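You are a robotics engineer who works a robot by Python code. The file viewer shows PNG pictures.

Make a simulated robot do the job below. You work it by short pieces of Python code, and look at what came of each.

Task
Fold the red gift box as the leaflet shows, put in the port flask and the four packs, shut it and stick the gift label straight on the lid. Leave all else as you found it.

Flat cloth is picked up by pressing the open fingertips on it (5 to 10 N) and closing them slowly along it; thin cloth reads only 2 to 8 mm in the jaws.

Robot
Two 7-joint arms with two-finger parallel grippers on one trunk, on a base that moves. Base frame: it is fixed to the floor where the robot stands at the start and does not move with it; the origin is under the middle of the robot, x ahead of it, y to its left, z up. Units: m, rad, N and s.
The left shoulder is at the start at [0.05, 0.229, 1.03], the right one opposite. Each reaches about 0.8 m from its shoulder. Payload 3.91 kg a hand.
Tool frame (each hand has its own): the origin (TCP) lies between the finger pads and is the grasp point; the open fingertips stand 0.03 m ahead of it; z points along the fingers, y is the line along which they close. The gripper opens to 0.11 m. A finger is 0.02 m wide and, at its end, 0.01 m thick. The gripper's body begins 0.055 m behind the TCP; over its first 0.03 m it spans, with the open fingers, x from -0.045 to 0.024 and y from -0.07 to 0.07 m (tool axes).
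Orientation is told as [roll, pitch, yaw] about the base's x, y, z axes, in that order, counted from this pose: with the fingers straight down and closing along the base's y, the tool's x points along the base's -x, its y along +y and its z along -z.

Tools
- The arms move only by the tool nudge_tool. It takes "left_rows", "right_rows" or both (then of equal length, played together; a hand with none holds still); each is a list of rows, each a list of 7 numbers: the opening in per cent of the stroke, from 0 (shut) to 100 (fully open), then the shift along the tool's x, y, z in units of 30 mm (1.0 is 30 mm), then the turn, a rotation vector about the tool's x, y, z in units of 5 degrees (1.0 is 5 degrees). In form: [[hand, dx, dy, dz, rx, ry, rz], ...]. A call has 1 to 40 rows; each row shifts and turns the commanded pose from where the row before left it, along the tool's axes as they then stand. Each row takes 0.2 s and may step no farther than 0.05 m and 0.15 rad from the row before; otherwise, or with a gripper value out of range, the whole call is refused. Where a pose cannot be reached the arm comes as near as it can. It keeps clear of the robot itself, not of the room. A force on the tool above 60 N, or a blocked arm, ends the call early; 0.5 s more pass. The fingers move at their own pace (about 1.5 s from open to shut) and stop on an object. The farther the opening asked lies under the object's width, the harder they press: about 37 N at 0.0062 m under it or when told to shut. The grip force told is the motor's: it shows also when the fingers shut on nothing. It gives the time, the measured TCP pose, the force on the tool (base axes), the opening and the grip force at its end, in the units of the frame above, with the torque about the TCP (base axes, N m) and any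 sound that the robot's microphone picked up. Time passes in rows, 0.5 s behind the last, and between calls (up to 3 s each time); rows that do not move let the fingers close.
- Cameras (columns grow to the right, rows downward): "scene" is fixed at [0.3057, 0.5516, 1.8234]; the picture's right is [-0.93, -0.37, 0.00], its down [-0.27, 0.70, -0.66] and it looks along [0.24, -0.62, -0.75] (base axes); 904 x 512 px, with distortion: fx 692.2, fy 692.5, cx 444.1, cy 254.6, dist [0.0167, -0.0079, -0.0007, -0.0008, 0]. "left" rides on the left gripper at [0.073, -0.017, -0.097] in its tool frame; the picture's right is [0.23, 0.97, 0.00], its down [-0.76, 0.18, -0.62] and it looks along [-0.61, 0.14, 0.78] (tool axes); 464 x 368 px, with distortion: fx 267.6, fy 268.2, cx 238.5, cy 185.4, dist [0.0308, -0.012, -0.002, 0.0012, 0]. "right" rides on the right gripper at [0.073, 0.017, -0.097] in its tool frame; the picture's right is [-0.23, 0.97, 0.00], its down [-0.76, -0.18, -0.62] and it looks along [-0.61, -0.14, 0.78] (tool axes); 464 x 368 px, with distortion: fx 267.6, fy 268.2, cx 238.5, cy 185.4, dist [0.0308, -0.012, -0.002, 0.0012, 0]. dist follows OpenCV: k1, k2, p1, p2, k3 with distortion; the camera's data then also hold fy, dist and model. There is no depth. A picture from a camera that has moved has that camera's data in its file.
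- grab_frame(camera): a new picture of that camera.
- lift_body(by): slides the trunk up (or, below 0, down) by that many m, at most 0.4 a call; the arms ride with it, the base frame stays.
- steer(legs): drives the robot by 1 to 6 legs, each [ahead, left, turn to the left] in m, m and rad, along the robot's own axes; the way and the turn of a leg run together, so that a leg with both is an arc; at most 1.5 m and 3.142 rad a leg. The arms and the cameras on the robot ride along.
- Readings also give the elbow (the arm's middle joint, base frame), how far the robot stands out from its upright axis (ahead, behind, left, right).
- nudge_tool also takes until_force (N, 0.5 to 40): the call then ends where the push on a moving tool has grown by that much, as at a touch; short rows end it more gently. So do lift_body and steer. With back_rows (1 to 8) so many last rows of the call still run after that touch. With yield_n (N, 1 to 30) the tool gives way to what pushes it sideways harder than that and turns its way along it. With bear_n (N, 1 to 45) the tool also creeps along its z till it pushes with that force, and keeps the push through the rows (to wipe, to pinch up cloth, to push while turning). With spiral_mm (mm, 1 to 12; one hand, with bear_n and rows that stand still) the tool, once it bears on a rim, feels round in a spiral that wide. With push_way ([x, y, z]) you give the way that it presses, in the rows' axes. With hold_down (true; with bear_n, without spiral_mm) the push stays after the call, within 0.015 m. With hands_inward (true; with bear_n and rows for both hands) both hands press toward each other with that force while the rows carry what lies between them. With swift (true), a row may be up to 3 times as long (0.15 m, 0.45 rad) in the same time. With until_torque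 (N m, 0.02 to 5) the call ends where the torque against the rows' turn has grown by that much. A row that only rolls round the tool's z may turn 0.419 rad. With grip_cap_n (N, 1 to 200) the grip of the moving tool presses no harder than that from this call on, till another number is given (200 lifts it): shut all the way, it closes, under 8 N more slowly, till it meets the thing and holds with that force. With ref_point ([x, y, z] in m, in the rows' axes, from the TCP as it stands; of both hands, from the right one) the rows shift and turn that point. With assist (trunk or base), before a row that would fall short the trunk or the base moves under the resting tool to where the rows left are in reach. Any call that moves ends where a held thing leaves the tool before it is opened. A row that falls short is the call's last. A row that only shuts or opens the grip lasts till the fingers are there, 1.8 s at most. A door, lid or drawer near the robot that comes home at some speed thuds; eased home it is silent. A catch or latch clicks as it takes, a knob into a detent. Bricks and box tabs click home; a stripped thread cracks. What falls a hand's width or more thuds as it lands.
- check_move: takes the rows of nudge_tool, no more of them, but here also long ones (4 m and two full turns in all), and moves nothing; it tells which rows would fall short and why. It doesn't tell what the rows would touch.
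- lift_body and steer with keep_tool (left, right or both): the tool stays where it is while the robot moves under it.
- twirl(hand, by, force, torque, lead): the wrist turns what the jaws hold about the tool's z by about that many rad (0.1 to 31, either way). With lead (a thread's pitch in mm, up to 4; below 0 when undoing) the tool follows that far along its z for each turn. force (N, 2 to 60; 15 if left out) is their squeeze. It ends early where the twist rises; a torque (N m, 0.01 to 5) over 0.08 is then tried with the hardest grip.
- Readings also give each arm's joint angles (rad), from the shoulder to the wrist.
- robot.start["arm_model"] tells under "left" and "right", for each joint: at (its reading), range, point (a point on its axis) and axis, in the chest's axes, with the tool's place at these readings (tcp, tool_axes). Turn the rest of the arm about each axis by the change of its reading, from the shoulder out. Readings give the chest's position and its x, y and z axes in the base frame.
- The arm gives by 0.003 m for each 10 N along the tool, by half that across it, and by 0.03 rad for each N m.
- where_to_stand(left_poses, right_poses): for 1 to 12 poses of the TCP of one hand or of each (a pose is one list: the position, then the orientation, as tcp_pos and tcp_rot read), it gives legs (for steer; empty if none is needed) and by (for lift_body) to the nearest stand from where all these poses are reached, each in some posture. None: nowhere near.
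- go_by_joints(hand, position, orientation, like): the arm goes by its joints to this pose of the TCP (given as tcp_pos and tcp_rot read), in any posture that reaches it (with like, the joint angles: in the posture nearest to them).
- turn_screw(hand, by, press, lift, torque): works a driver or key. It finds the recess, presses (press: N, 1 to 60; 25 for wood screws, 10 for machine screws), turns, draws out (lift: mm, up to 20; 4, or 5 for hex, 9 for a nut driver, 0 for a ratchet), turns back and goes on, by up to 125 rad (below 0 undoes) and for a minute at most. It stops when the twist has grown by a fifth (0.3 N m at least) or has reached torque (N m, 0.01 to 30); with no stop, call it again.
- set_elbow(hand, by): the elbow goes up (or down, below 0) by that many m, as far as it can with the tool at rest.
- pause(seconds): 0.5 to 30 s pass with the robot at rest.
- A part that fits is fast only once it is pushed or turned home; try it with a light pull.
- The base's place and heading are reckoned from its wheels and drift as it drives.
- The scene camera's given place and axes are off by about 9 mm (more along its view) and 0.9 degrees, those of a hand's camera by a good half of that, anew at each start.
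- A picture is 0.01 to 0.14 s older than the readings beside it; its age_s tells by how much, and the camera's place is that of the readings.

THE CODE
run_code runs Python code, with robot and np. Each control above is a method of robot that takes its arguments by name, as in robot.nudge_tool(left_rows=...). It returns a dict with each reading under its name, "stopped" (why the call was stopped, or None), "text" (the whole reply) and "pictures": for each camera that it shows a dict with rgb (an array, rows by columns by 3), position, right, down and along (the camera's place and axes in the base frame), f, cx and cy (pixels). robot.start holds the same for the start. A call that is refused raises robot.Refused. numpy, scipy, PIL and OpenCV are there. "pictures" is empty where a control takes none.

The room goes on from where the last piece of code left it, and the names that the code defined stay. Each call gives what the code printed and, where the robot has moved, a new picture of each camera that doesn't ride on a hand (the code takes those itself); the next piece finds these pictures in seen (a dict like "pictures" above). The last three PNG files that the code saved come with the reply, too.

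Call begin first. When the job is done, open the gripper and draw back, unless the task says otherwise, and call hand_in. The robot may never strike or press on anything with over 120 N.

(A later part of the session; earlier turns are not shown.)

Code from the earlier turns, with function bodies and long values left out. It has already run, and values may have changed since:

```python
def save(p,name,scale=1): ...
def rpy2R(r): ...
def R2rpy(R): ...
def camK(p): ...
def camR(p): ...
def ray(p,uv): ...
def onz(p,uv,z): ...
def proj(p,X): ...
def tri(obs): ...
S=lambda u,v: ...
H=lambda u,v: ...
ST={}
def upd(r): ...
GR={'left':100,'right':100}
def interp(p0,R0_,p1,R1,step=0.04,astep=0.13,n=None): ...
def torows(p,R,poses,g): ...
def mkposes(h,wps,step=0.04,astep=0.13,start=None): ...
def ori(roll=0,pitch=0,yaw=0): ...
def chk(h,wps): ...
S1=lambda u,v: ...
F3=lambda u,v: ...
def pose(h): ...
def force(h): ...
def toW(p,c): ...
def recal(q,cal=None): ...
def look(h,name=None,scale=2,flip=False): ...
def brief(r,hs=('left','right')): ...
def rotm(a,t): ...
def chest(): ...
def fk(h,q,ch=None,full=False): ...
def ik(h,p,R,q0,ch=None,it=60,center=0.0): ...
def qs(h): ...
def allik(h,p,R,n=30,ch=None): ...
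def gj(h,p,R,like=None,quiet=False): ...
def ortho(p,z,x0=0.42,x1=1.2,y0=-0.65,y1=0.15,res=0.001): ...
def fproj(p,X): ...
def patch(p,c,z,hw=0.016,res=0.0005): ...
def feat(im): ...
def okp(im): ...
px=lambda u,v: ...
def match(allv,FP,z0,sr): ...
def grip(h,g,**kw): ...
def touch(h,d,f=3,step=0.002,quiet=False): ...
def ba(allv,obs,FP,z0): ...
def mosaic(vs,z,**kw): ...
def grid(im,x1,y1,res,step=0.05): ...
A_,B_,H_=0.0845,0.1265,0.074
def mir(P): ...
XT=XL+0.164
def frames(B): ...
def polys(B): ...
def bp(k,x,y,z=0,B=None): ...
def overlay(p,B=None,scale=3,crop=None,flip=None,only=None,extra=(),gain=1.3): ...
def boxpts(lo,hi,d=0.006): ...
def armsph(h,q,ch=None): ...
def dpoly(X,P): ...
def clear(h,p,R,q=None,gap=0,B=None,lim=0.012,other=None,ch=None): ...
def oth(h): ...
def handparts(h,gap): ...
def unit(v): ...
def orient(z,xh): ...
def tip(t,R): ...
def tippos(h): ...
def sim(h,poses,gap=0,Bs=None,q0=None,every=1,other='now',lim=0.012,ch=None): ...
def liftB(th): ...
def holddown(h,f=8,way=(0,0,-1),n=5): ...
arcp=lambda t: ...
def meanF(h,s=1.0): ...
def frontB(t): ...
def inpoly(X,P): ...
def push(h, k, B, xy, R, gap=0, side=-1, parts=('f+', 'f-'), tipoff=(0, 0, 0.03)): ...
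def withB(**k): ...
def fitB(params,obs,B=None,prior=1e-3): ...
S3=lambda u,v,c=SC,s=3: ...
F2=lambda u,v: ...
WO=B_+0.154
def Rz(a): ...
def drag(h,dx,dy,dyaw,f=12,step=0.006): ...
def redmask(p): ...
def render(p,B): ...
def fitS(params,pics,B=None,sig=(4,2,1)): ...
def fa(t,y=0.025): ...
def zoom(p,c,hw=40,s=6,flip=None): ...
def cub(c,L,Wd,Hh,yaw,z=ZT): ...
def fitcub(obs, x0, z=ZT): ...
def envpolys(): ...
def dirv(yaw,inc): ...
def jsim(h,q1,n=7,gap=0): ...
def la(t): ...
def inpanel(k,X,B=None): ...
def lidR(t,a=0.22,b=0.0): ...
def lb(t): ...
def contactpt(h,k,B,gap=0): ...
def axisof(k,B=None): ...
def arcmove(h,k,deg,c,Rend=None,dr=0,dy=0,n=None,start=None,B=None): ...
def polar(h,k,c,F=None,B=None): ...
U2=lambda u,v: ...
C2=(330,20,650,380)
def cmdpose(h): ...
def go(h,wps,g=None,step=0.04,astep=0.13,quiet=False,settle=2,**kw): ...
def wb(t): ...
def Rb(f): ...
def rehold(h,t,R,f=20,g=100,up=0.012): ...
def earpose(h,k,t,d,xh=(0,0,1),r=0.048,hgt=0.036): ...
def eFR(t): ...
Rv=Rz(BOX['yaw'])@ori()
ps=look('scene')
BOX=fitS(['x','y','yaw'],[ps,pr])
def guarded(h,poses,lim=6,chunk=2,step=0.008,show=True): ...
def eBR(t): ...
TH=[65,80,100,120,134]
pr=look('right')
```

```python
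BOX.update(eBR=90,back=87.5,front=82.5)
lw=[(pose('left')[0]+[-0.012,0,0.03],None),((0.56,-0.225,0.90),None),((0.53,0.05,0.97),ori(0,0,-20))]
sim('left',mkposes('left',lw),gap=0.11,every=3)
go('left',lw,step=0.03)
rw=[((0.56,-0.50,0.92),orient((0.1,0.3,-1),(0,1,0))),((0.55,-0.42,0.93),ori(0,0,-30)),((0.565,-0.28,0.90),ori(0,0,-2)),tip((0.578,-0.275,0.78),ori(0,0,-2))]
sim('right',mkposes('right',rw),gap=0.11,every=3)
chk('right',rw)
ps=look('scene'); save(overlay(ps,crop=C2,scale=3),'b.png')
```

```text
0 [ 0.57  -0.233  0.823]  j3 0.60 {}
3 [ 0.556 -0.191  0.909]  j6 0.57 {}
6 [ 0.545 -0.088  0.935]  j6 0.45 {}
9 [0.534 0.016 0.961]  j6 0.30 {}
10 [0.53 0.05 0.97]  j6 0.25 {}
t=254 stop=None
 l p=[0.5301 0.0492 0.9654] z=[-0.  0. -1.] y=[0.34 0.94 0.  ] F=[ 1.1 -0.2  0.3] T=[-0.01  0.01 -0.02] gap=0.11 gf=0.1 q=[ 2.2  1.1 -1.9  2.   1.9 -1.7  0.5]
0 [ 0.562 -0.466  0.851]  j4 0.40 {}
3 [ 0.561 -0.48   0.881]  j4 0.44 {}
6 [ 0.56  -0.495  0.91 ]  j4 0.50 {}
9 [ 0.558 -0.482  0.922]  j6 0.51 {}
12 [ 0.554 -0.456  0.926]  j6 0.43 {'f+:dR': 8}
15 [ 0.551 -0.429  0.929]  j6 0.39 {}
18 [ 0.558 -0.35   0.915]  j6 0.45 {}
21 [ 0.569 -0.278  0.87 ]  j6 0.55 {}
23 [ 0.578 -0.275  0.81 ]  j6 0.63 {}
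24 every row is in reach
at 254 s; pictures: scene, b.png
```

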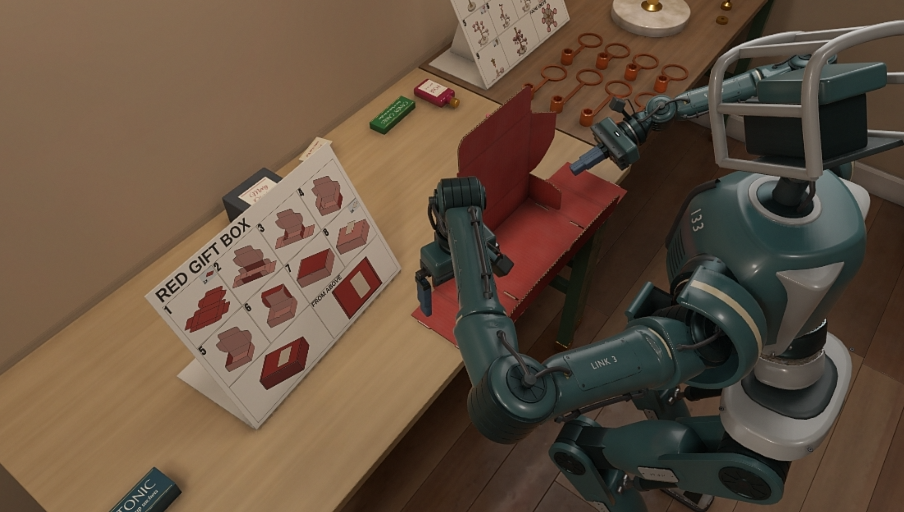

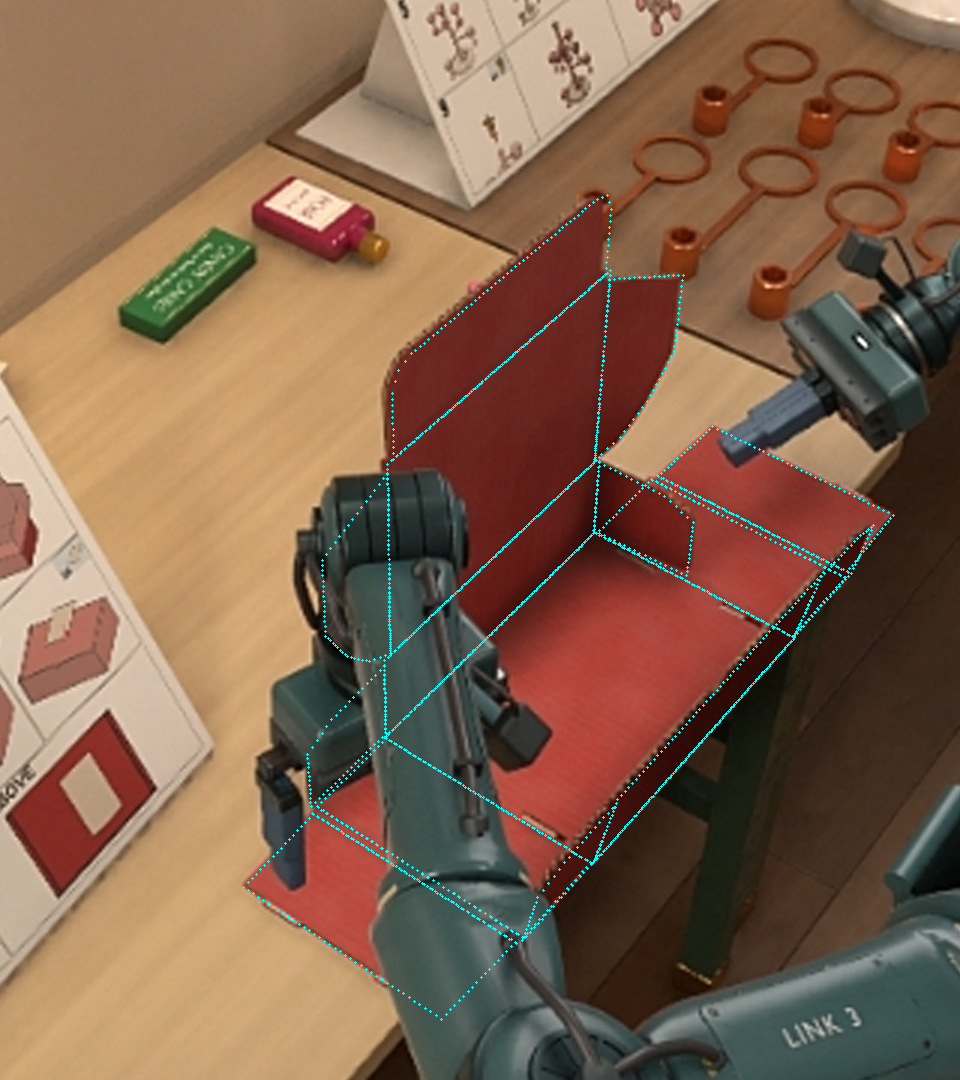

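```python
go('right',[((0.545,-0.50,0.92),rw[0][1]),((0.54,-0.42,0.93),rw[1][1])],quiet=True)
go('right',[((0.56,-0.28,0.91),rw[2][1])],g=100,quiet=True)
go('right',[tip((0.575,-0.277,0.80),rw[2][1]),tip((0.575,-0.277,0.767),rw[2][1])],step=0.015,quiet=True)
holddown('right',22)
_hp2=handparts
def handparts(h,gap):
    P=_hp2(h,gap); s=-1 if h=='left' else 1
    P['cam']=np.r_[P['cam'],boxpts((0.025,s*0.012-0.01,-0.15),(0.07,s*0.012+0.01,-0.115),0.01)]; return P
def eBL(t): f=np.clip(t/110,0,1); return earpose('left','eBL',t,(-0.3+0.8*f,-0.85+0.05*f,-0.38),r=0.052)
TH=[-15,0,20,45,70,95,115,132]
pre=(eBL(-15)[0]+[-0.03,0.07,0.1],orient((0.1,-0.8,-0.55),(0,0,1)))
for o in allik('left',*eBL(-15),n=20)[:4]: print('   ',round(o[0],2),np.round(o[1],2),o[2],clear('left',*eBL(-15),o[1],lim=0.03))
q1,e=ik('left',*pre,[1.7,0.8,-1.8,1.2,-0.4,1.1,-1.5],center=0.05); print(q1,e); jsim('left',q1)
q=sim('left',[eBL(t) for t in TH],Bs=[withB(eBL=max(t,0)) for t in TH],lim=0.02,q0=q1)
```

```text
t=264 stop=None
 r p=[ 0.5753 -0.2816  0.7933] z=[ 0. -0. -1.] y=[ 0.03  1.   -0.  ] F=[-3.5 -4.3 23.7] T=[-0.14  0.15  0.25] gap=0.1102 gf=0.0 q=[ 1.6  0.3 -1.8  1.7 -1.6  1.4 -1.8]
    0.22 [ 1.38  0.39 -1.98  0.39 -0.14  1.79 -2.05] [0.472  0.0811 0.9745] {'f+:eBL': 17, 'f+:table': 27, 'f-:eBL': 27, 'f-:table': 27, 'body:leaf': 0, 'arm:leaf': -20}
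    0.16 [ 1.23  0.39 -1.21  0.39 -0.82  1.85 -1.92] [0.4644 0.0817 0.9471] {'f+:eBL': 17, 'f+:table': 27, 'f-:eBL': 27, 'f-:table': 27, 'body:leaf': 0, 'arm:leaf': -20}
    0.04 [ 1.13  0.31 -0.51  0.39 -1.46  1.97 -1.87] [0.4626 0.0653 0.9266] {'f+:eBL': 17, 'f+:table': 27, 'f-:eBL': 27, 'f-:table': 27, 'body:leaf': 0, 'arm:leaf': -20}
    0.03 [ 1.46  0.33 -2.48  0.39 -2.83 -1.79  0.99] [0.4784 0.0703 0.9889] {'f+:eBL': 17, 'f+:table': 27, 'f-:eBL': 27, 'f-:table': 27, 'body:leaf': 0, 'arm:leaf': -20}
[ 1.6973  1.0563 -1.836   1.3733 -0.5039  1.1456 -1.4436] 4.175870128036833e-06
[0.529 0.049 0.965] {}
[0.656 0.057 0.979] {}
[0.745 0.063 1.029] {}
[0.779 0.044 1.074] {}
[0.767 0.008 1.071] {}
[ 0.724 -0.014  1.006] {}
[0.663 0.016 0.907] {}
0 [ 0.693 -0.054  0.807]  j6 0.21 {'f+:eBL': 17, 'body:leaf': 0, 'arm:leaf': -20}
1 [ 0.677 -0.048  0.808]  j6 0.31 {'f+:eBL': 1, 'f-:eBL': 10, 'body:leaf': 0, 'arm:leaf': -6}
2 [ 0.654 -0.045  0.809]  j6 0.62 {'f+:eBL': 1, 'f-:eBL': 10}
3 [ 0.626 -0.052  0.811]  j3 0.91 {'f+:eBL': 1, 'f-:eBL': 8}
4 [ 0.602 -0.069  0.811]  j4 0.78 {'f+:eBL': 1, 'f-:eBL': 7}
5 [ 0.589 -0.094  0.811]  j4 0.57 {'f+:eBL': 1, 'f-:eBL': 5}
6 [ 0.589 -0.116  0.81 ]  j4 0.49 {'f+:eBL': 1, 'f-:eBL': 2, 'body:eFL': 13}
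7 [ 0.595 -0.13   0.81 ]  j4 0.50 {'f+:eBL': 3, 'f-:eBL': 1, 'body:eFL': 15}
at 264 s; pictures: scene
```

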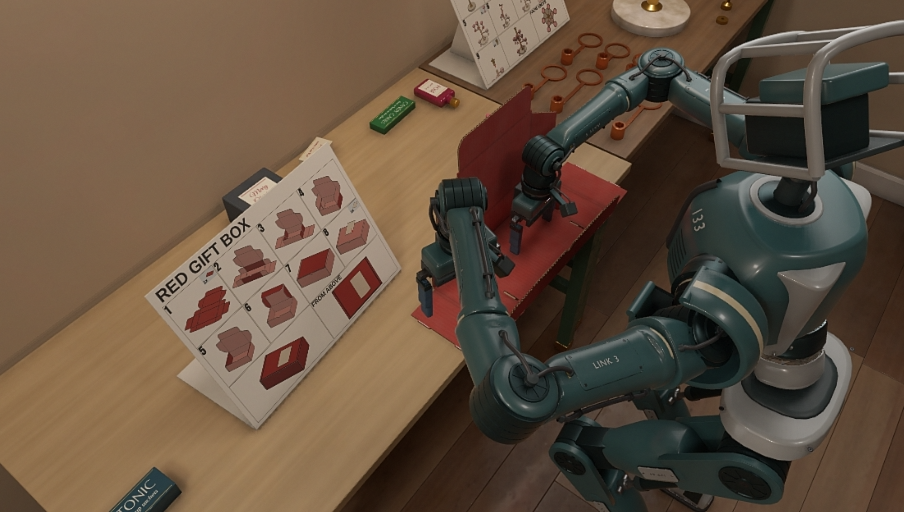

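```python
def eBL(t): f=np.clip(t/100,0,1); return earpose('left','eBL',t,(-0.04+0.54*f,-0.82,-0.5+0.12*f),r=0.054)
TH=[-12,0,20,45,70,95,115,132]
pre=((0.58,0.04,0.92),orient((0.2,-0.7,-0.6),(0,0,1)))
q1,e=ik('left',*pre,[1.7,1.2,-1.8,1.6,-0.6,1.0,-1.3],center=0.05); print(q1,e); jsim('left',q1)
ap=[(eBL(-12)[0]+[0,0.05,0.03],eBL(-12)[1]),eBL(-12)]
q=sim('left',mkposes('left',ap,start=pre,step=0.03),q0=q1,lim=0.025)
q=sim('left',[eBL(t) for t in TH],Bs=[withB(eBL=max(t,0)) for t in TH],lim=0.02,q0=q)
```

```text
[ 1.7793  1.3969 -1.7964  1.8117 -0.7749  1.0422 -1.1131] 1.488175247586627e-06
[0.529 0.049 0.965] {}
[0.641 0.063 0.979] {}
[0.712 0.07  1.036] {}
[0.725 0.051 1.088] {}
[0.693 0.014 1.087] {}
[ 0.64  -0.002  1.021] {}
[0.58 0.04 0.92] {}
0 [0.602 0.032 0.904]  j3 0.80 {}
1 [0.623 0.023 0.888]  j3 0.84 {}
2 [0.645 0.015 0.873]  j6 0.83 {}
3 [0.666 0.006 0.857]  j6 0.73 {}
4 [ 0.688 -0.002  0.841]  j6 0.61 {'body:leaf': 21}
5 [ 0.688 -0.027  0.826]  j6 0.68 {'f+:eBL': 19, 'body:leaf': 15}
6 [ 0.688 -0.052  0.811]  j6 0.74 {'f+:eBL': 16, 'body:leaf': 9}
0 [ 0.688 -0.052  0.811]  j6 0.74 {'f+:eBL': 16, 'body:leaf': 9}
1 [ 0.673 -0.046  0.812]  j6 0.76 {'f+:eBL': 1, 'f-:eBL': 15}
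2 [ 0.647 -0.044  0.812]  j6 0.97 {'f+:eBL': 1, 'f-:eBL': 11}
3 [ 0.619 -0.051  0.812]  j4 0.86 {'f+:eBL': 1, 'f-:eBL': 10}
4 [ 0.597 -0.069  0.812]  j4 0.66 {'f+:eBL': 1, 'f-:eBL': 8}
5 [ 0.585 -0.095  0.811]  j4 0.51 {'f+:eBL': 1, 'f-:eBL': 5, 'body:eFL': 12}
6 [ 0.587 -0.117  0.81 ]  j4 0.49 {'f+:eBL': 1, 'f-:eBL': 2, 'body:eFL': 12}
7 [ 0.594 -0.131  0.81 ]  j4 0.50 {'f+:eBL': 3, 'f-:eBL': 1, 'body:eFL': 14}
at 264 s; pictures: none, as the robot has not moved
```

```python
def eBL(t): f=np.clip(t/100,0,1); return earpose('left','eBL',t,(0.0+0.5*f,-0.82,-0.5+0.12*f),xh=(-0.45*(1-f),0,1),r=0.054)
ap=[(eBL(-10)[0]+[0,0.05,0.03],eBL(-10)[1]),eBL(-10)]
grip('left',0); gj('left',*pre,q1)
q=sim('left',mkposes('left',ap,step=0.03)[-3:]+[eBL(0),eBL(20)],lim=0.025,Bs=[BOX]*4+[withB(eBL=20)])
go('left',ap[:1],step=0.02,quiet=True)
ok=guarded('left',ap[1:],lim=3,step=0.012)
if ok: ok=guarded('left',[eBL(t) for t in range(0,135,7)],lim=4.5)
pl=look('left'); save(overlay(pl,withB(eBL=130),scale=2,flip=False),'a.png')
```

```text
t=271 stop=None
 l p=[0.5797 0.0404 0.9194] z=[ 0.21 -0.74 -0.64] y=[-0.96 -0.28 -0.  ] F=[ 0.2 -0.5  0.3] T=[ 0.01  0.   -0.01] gap=0.0 gf=25.3 q=[ 1.8  1.4 -1.8  1.8 -0.8  1.1 -1.1]
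0 [ 0.689 -0.002  0.841]  j6 0.69 {}
1 [ 0.689 -0.027  0.826]  j6 0.75 {'f+:eBL': 18}
2 [ 0.689 -0.052  0.811]  j6 0.81 {'f+:eBL': 15, 'f+:table': 24, 'body:leaf': 21}
3 [ 0.675 -0.046  0.812]  j6 0.83 {'f+:eBL': 1, 'f+:table': 25, 'f-:eBL': 14}
4 [ 0.648 -0.043  0.812]  j3 0.97 {'f+:eBL': 1, 'f+:outL': 25, 'f-:eBL': 9}
[[-0.1, 0.2, 0.0], [0.1, -0.3, -0.5], [-0.7, -0.5, 0.6]]
[[0.6, 0.2, -0.5], [-0.4, -0.7, -0.5], [0.4, -0.1, -0.4], [1.3, -1.1, 0.6], [-0.0, 0.8, 0.7], [1.6, 0.1, 0.2], [1.3, 1.2, -1.6], [0.2, -0.0, -1.4], [1.4, -0.0, -0.5], [-0.4, 0.1, -0.1], [0.4, 0.8, -0.7], [0.4, 1.2, -0.4], [0.8, 0.6, -0.7], [0.1, 0.7, -0.3], [0.6, 1.6, -0.7], [0.0, 1.1, 0.3], [-0.9, 2.3, -0.4]]
at 289 s; pictures: scene, a.png
```

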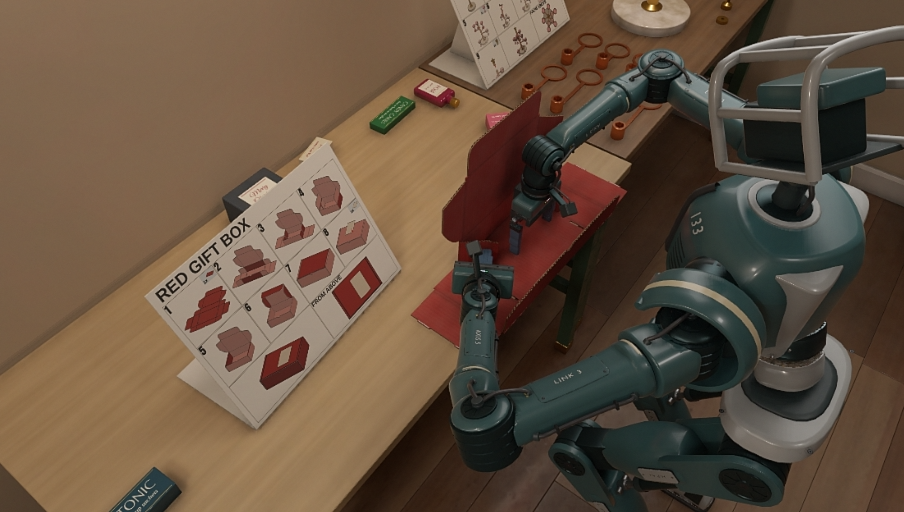

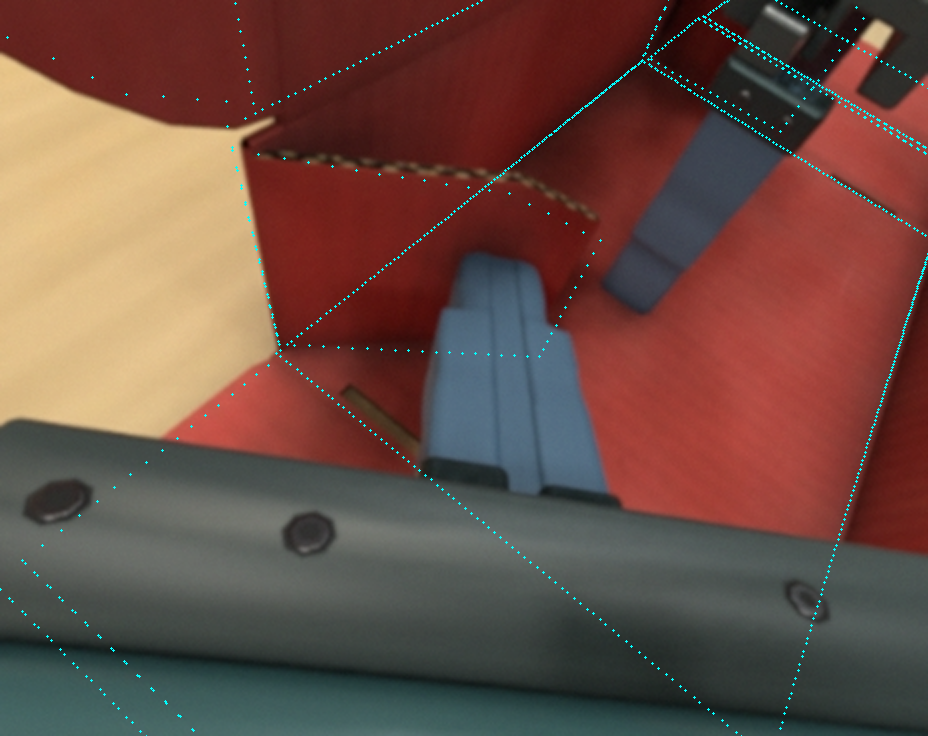

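```python
go('left',[eBL(t) for t in (115,95,75)]+[(eBL(75)[0]+[-0.01,0.05,0.04],None)],step=0.015,quiet=True)
BOX['eBL']=92
pl=look('left'); save(overlay(pl,scale=2,flip=False),'a.png')
go('right',[(pose('right')[0]+[0,0,0.012],None)],step=0.01,quiet=True)
r=upd(robot.steer(legs=[[-0.08,0,0]],keep_tool='both')); brief(r); print(chest()[0],r['robot x, y, heading'])
pl=look('left'); save(overlay(pl,scale=2,flip=False),'l.png'); ps=look('scene'); save(overlay(ps,crop=C2,scale=3),'b.png')
```

```text
t=295 stop=None
 l p=[ 0.5854 -0.0241  0.8519] z=[ 0.34 -0.84 -0.41] y=[-0.94 -0.33 -0.1 ] F=[ 0.5  0.8 -0.6] T=[-0.02  0.    0.01] gap=0.0 gf=26.4 q=[ 1.5  1.1 -1.7  1.6 -0.4  0.7 -1.6]
 r p=[ 0.5722 -0.2824  0.7997] z=[ 0.  0. -1.] y=[0.04 1.   0.  ] F=[-0.3 -0.2  0.5] T=[ 0.   -0.05 -0.01] gap=0.1102 gf=0.0 q=[ 1.6  0.2 -1.7  1.3 -1.5  1.4 -2. ]
[ 0.0578 -0.2506  1.0301] [-0.0096, -0.2585, -0.257]
at 295 s; pictures: scene, a.png, l.png, b.png
```

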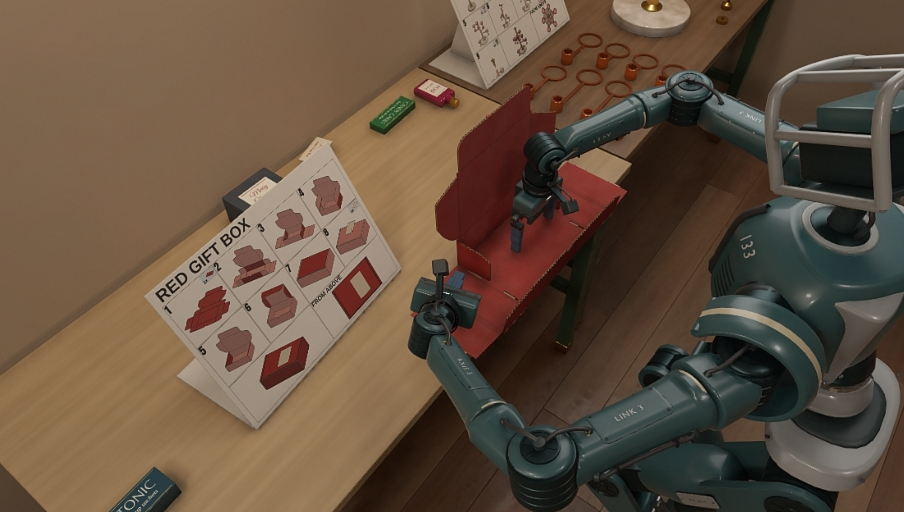

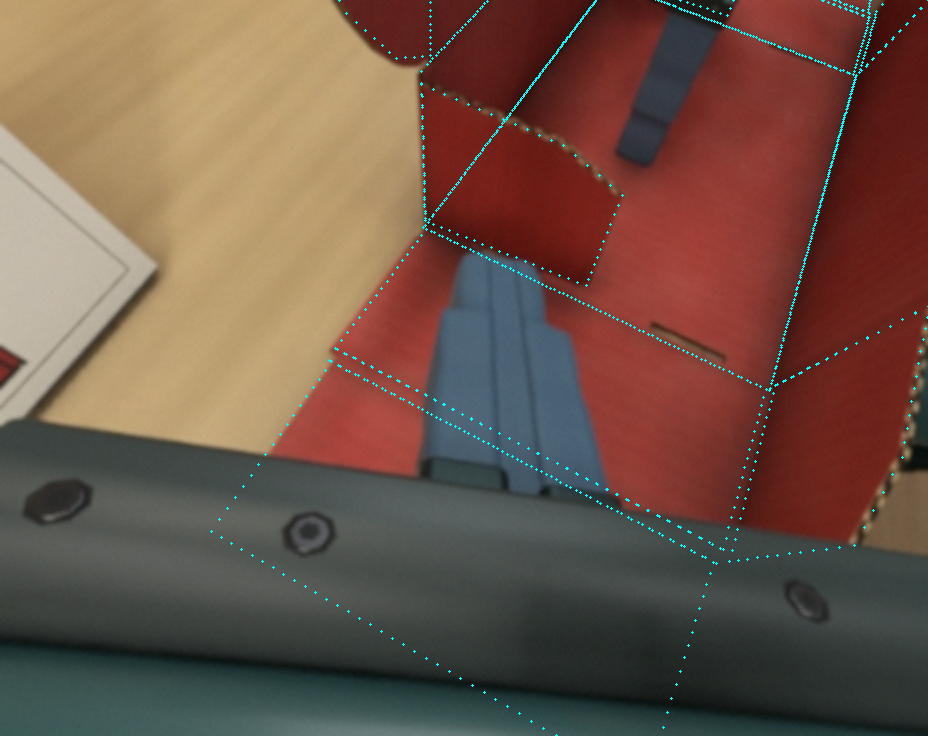

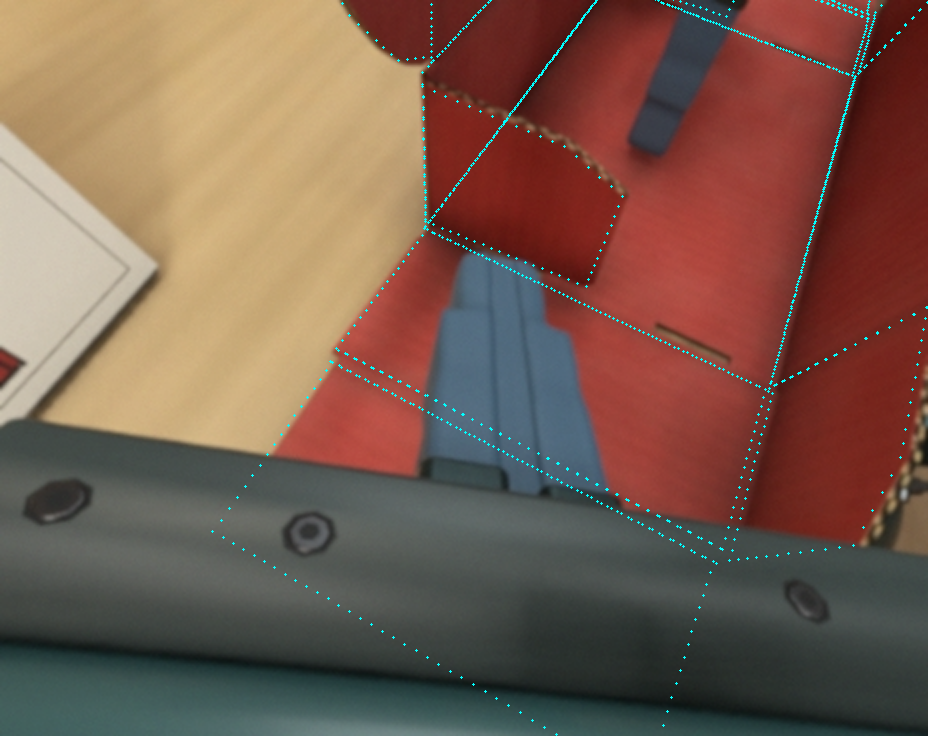

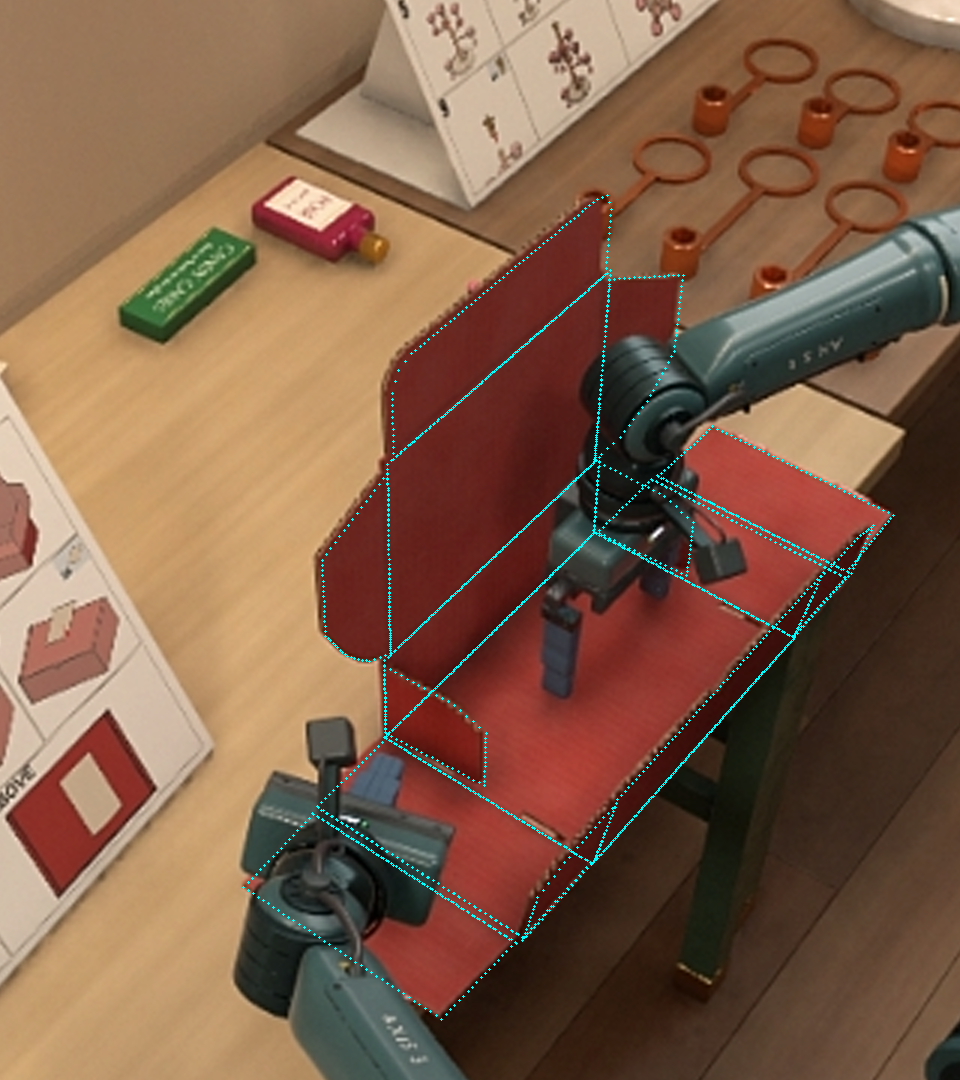

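```python
BOX.update(x=0.5615,front=82)
go('right',[tip((0.578,-0.277,0.767),pose('right')[1])],step=0.01,quiet=True); holddown('right',24)
def fw(t): return push('left','front',withB(front=t),(-A_-0.056,0.04),orient((0.5,-0.62,-0.6),(0,0,1)))
ap=[((0.52,-0.02,0.91),None),tip((0.43,-0.10,0.875),fw(70)[1]),fw(62)]
q=sim('left',mkposes('left',ap,step=0.03),lim=0.015)
TH=[75,90,110,132]; q=sim('left',[fw(t) for t in TH],Bs=[withB(front=max(82,t)) for t in TH],q0=q,lim=0.015)
chk('left',ap+[fw(t) for t in TH])
def eFL(t): f=np.clip(t/120,0,1); return earpose('left','eFL',t,(0.4-0.3*f,-0.75,-0.52),r=0.052)
TH=[-12,0,20,45,70,95,115,134]
q=sim('left',[eFL(t) for t in TH],Bs=[withB(eFL=max(t,0),front=88) for t in TH],lim=0.015,q0=q)
```

```text
t=297 stop=None
 r p=[ 0.5784 -0.2766  0.7937] z=[ 0.01  0.   -1.  ] y=[0.04 1.   0.  ] F=[-1.7 -2.5 24.1] T=[-0.16  0.16  0.05] gap=0.1102 gf=0.0 q=[ 1.6  0.2 -1.7  1.3 -1.5  1.4 -2. ]
0 [ 0.562 -0.023  0.871]  j4 0.81 {}
1 [ 0.541 -0.022  0.891]  j4 0.71 {}
2 [ 0.52 -0.02  0.91]  j4 0.62 {}
3 [ 0.499 -0.032  0.907]  j4 0.48 {}
4 [ 0.478 -0.045  0.903]  j4 0.35 {}
5 [ 0.457 -0.057  0.9  ]  j4 0.22 {}
6 [ 0.436 -0.069  0.896]  j4 0.11 {}
7 [ 0.415 -0.081  0.893] ERR 0.008 j4 0.03 {}
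8 [ 0.417 -0.102  0.879] ERR 0.009 j4 0.03 {}
9 [ 0.419 -0.122  0.864] ERR 0.007 j4 0.03 {}
10 [ 0.42  -0.143  0.85 ] ERR 0.002 j4 0.03 {}
11 [ 0.422 -0.163  0.836]  j4 0.05 {}
12 [ 0.424 -0.184  0.822]  j4 0.09 {}
0 [ 0.435 -0.184  0.829]  j4 0.11 {'f-:front': 8}
1 [ 0.451 -0.185  0.835]  j4 0.16 {'f+:front': 9, 'f-:front': 1}
2 [ 0.474 -0.185  0.835]  j4 0.24 {'f+:front': 8, 'f-:front': 1}
3 [ 0.494 -0.186  0.827]  j4 0.32 {'f+:front': 7, 'f-:front': 1, 'other': 48}
15 every row is in reach
0 [ 0.443 -0.047  0.809]  j4 0.35 {}
1 [ 0.454 -0.043  0.81 ]  j4 0.39 {'f+:eFL': 14, 'f-:eFL': 5}
2 [ 0.474 -0.042  0.813]  j4 0.48 {'f+:eFL': 12, 'f-:eFL': 5}
3 [ 0.499 -0.051  0.817]  j4 0.59 {'f+:eFL': 8, 'f-:eFL': 4}
4 [ 0.517 -0.071  0.82 ]  j4 0.68 {'f+:eFL': 3, 'f-:eFL': 3}
5 [ 0.524 -0.091  0.821]  j4 0.74 {'f+:eFL': 1, 'f-:eFL': 4}
6 [ 0.524 -0.108  0.821]  j4 0.77 {'f+:eFL': 1, 'f-:eFL': 4}
7 [ 0.518 -0.123  0.82 ]  j4 0.74 {'f+:eFL': 0, 'f-:eFL': 5}
at 297 s; pictures: scene
```

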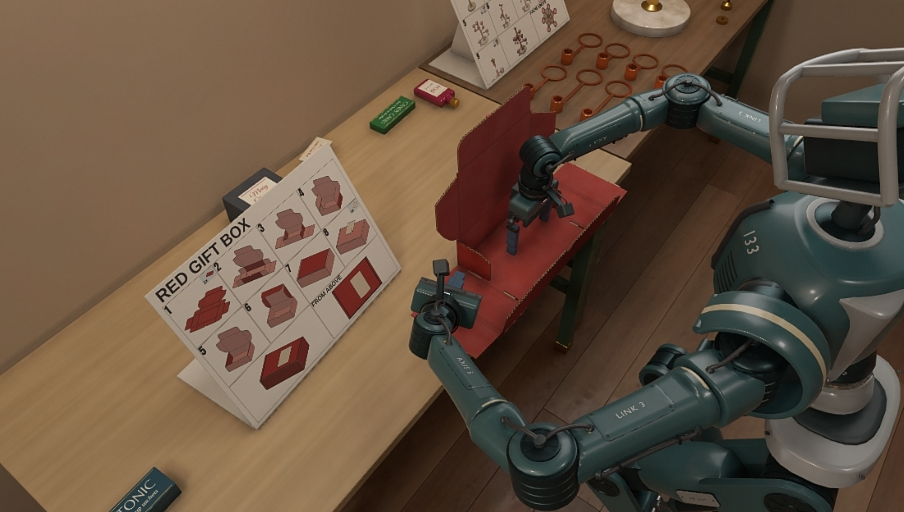

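```python
ap=[((0.52,-0.02,0.91),None),tip((0.44,-0.10,0.875),fw(70)[1]),fw(68)]
go('left',ap,step=0.03,quiet=True)
ok=guarded('left',[fw(t) for t in range(76,133,7)],lim=8,chunk=3)
pl=look('left'); save(overlay(pl,withB(front=130),scale=2,flip=False),'a.png')
go('left',[fw(t) for t in (115,95,75)],step=0.015,quiet=True)
go('left',[tip((0.445,-0.10,0.86),pose('left')[1]),((0.45,-0.01,0.86),eFL(0)[1])],step=0.03,quiet=True)
pl=look('left'); save(overlay(pl,withB(front=90),scale=2,flip=False),'l.png'); ps=look('scene'); save(overlay(ps,withB(front=90),crop=C2,scale=3),'b.png')
```

```text
[[0.0, -0.5, 0.9], [-0.7, -0.1, -0.8], [-2.7, -0.1, -1.0], [-5.4, 1.6, 0.2], [-5.8, 1.8, 0.6]]
at 308 s; pictures: scene, a.png, l.png, b.png
```

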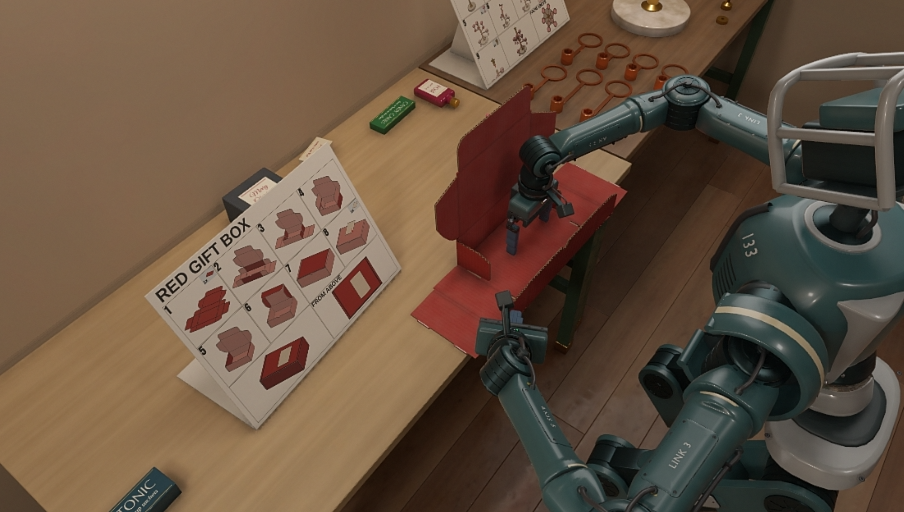

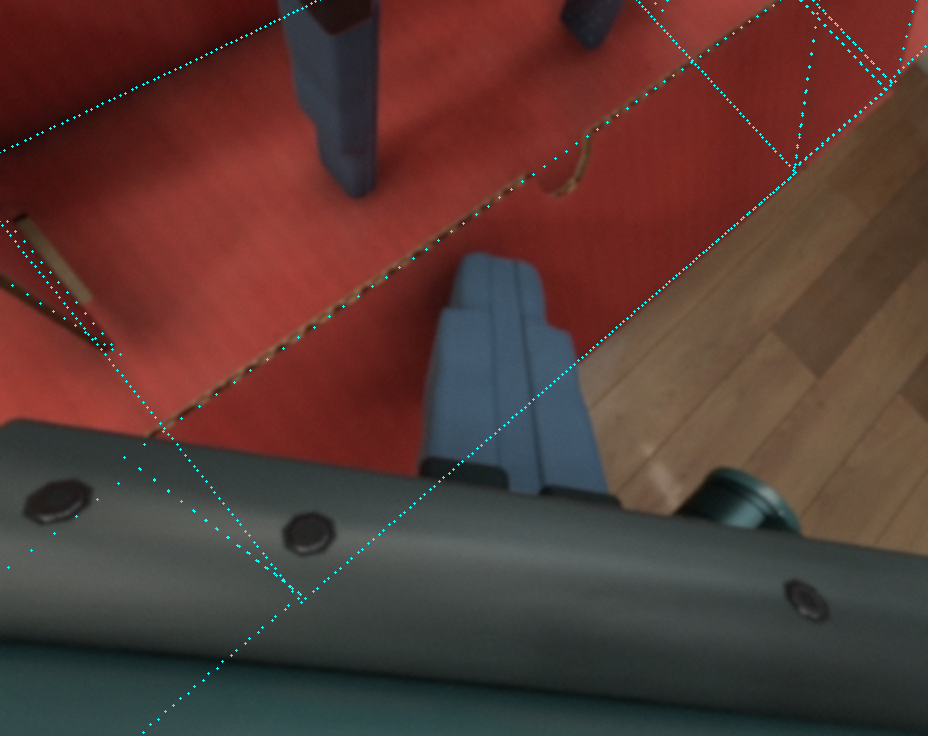

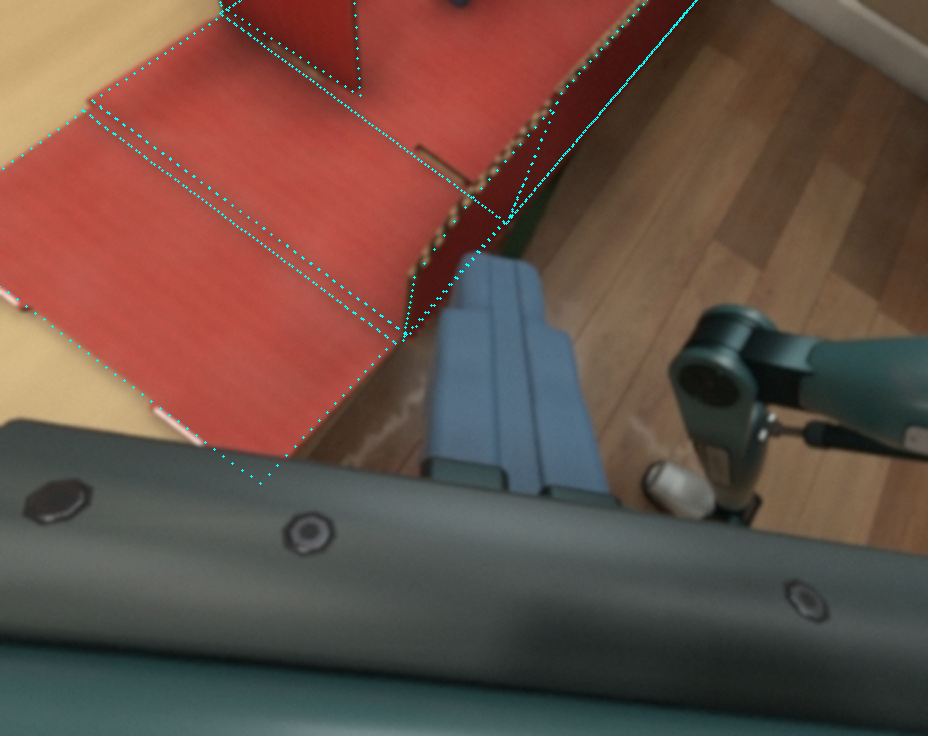

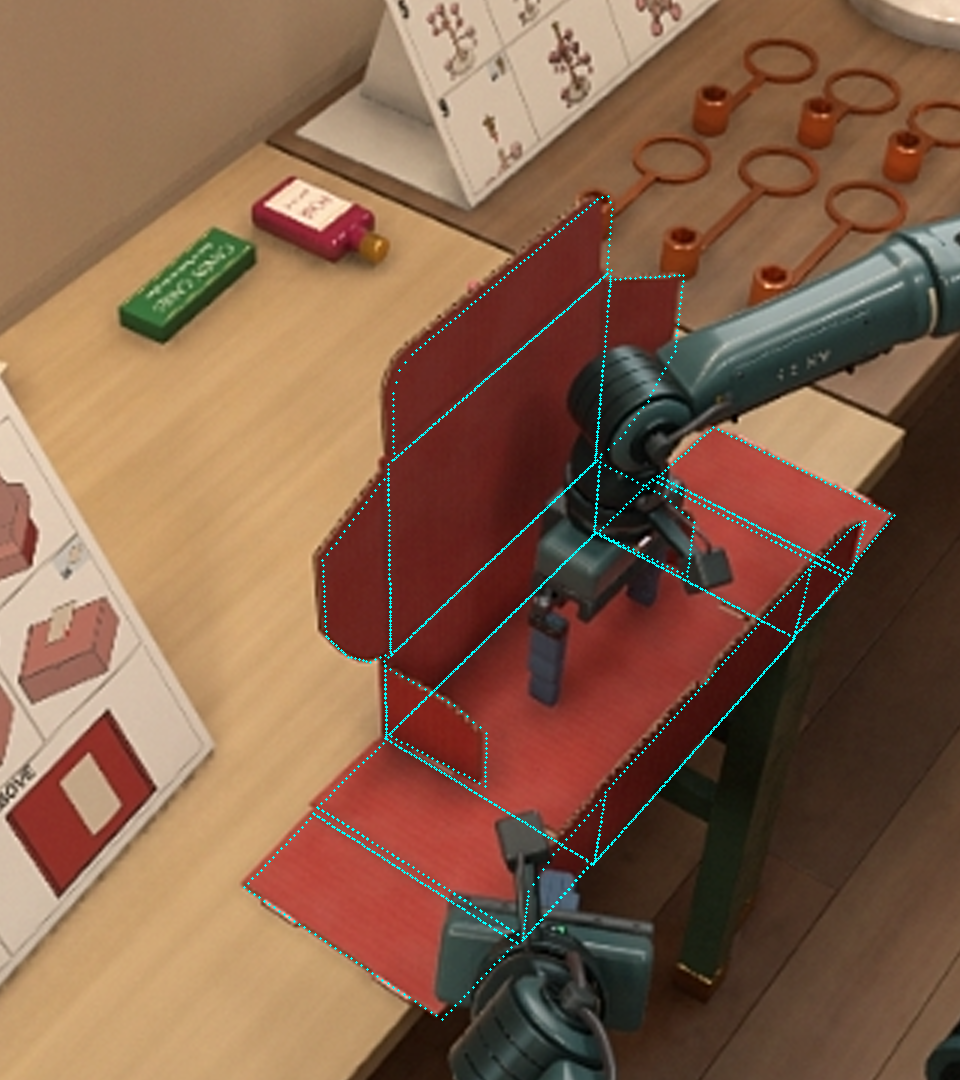

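```python
BOX['front']=91
go('left',[eFL(-15)],step=0.02,quiet=True)
ok=guarded('left',[eFL(t) for t in range(-5,136,7)],lim=4.5,chunk=3)
pl=look('left'); save(overlay(pl,withB(eFL=131),scale=2,flip=False),'a.png')
if ok:
    go('left',[eFL(t) for t in (115,95,75)]+[(eFL(75)[0]+[0.01,0.05,0.05],None)],step=0.015,quiet=True)
    BOX['eFL']=92; pl=look('left'); save(overlay(pl,scale=2,flip=False),'l.png')
```

```text
GUARD at row 9 of 22
t=313 stop=None
 l p=[ 0.5019 -0.0477  0.8152] z=[ 0.28 -0.8  -0.54] y=[-0.94 -0.33 -0.  ] F=[-8.3 12.   5.4] T=[-0.02 -0.01 -0.01] gap=0.0 gf=25.9 q=[ 1.5  1.2 -1.9  1.9 -0.7  0.5 -1.3]
[[-0.5, -0.2, -0.6], [-1.6, 1.1, -1.3], [-8.3, 12.0, 5.4]]
at 313 s; pictures: scene, a.png
```

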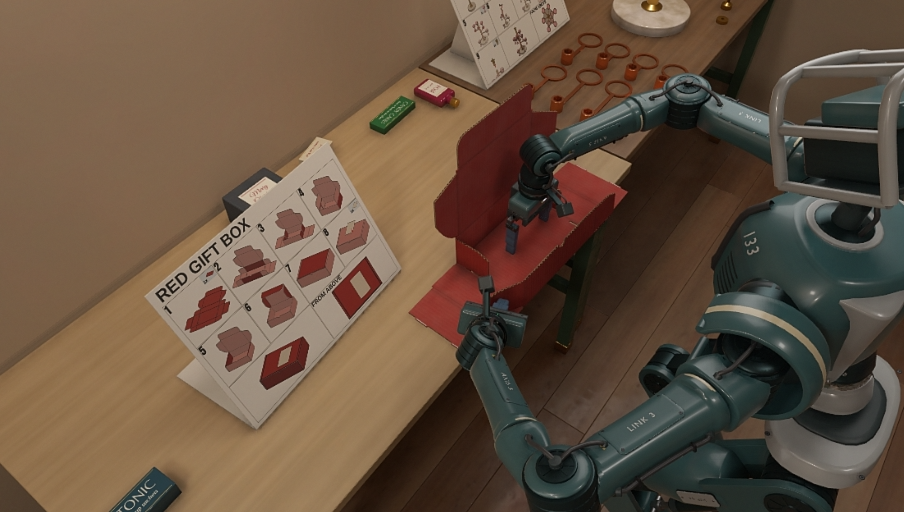

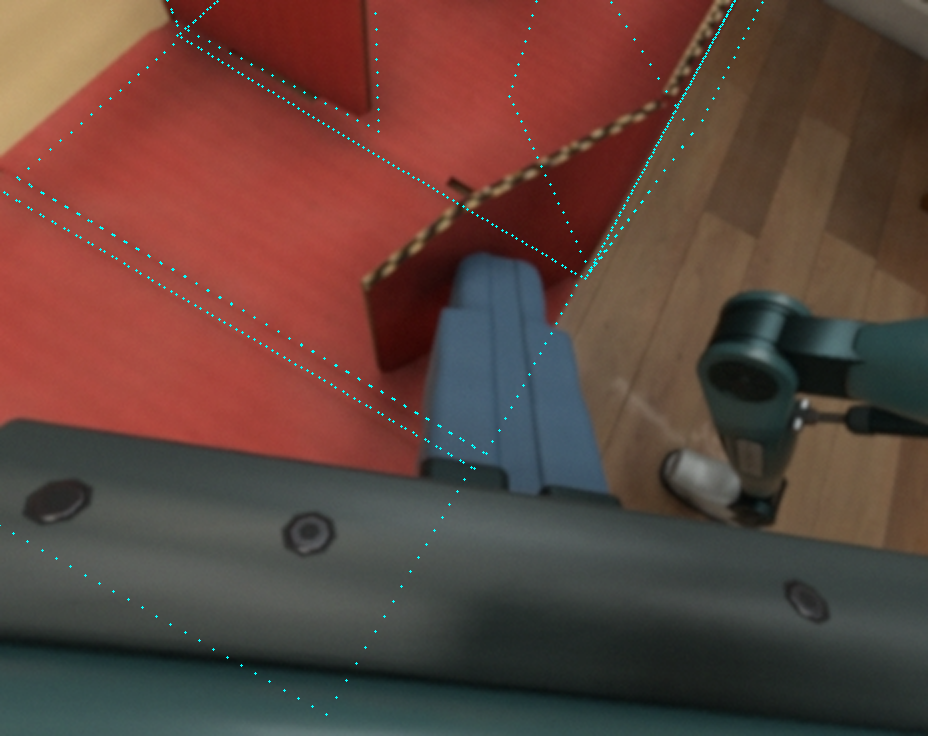

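```python
go('left',[eFL(35),eFL(15),eFL(0)],step=0.01,quiet=True)
pl=look('left'); ps=look('scene'); BOX=fitS(['x','y','yaw'],[ps,pl],withB(eFL=5))
save(overlay(pl,scale=2,flip=False),'l.png')
def eFL(t):
    f=np.clip(t/120,0,1); g=np.clip(t/100,0,1)
    return earpose('left','eFL',t,(0.5-0.4*f,-0.7,-0.45),r=0.058,hgt=0.02+0.024*g)
TH=[-5,20,45,70,95,115,134]
q=sim('left',[eFL(t) for t in TH],Bs=[withB(eFL=max(t,0)) for t in TH],lim=0.012)
go('left',[eFL(-8)],step=0.01,quiet=True)
ok=guarded('left',[eFL(t) for t in range(0,136,7)],lim=4.5,chunk=2)
pl=look('left'); save(overlay(pl,withB(eFL=131),scale=2,flip=False),'a.png')
```

```text
{'x': 0.5631, 'y': -0.2461, 'yaw': -2.9} info [6.  1.7 6.2]
0 [ 0.457 -0.037  0.795]  j4 0.38 {'f-:eFL': 6}
1 [ 0.485 -0.036  0.8  ]  j4 0.50 {'f+:eFL': 7, 'f-:eFL': 1}
2 [ 0.512 -0.048  0.806]  j4 0.62 {'f+:eFL': 4, 'f-:eFL': 1}
3 [ 0.531 -0.07   0.812]  j4 0.73 {'f+:eFL': 1, 'f-:eFL': 1}
4 [ 0.539 -0.091  0.819]  j4 0.80 {'f+:eFL': 1, 'f-:eFL': 4}
5 [ 0.539 -0.109  0.82 ]  j4 0.85 {'f+:eFL': 1, 'f-:eFL': 7}
6 [ 0.532 -0.126  0.82 ]  j4 0.82 {'f+:eFL': 1, 'f-:eFL': 9}
[[-0.5, 0.7, 0.1], [0.0, -0.4, -0.4], [-0.8, 1.2, 0.4], [-1.0, -0.7, 0.1], [-1.1, 0.5, 0.0], [-1.3, -0.2, -1.1], [-1.4, -0.3, -0.7], [-1.0, 0.2, -1.0], [0.3, -0.4, 0.4], [-0.6, 1.1, -1.0], [0.6, 1.4, 0.2], [-0.5, 0.9, -0.3], [0.1, 1.3, -0.5], [0.2, 0.9, 0.1], [0.9, 0.9, 0.8]]
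at 328 s; pictures: scene, l.png, a.png
```

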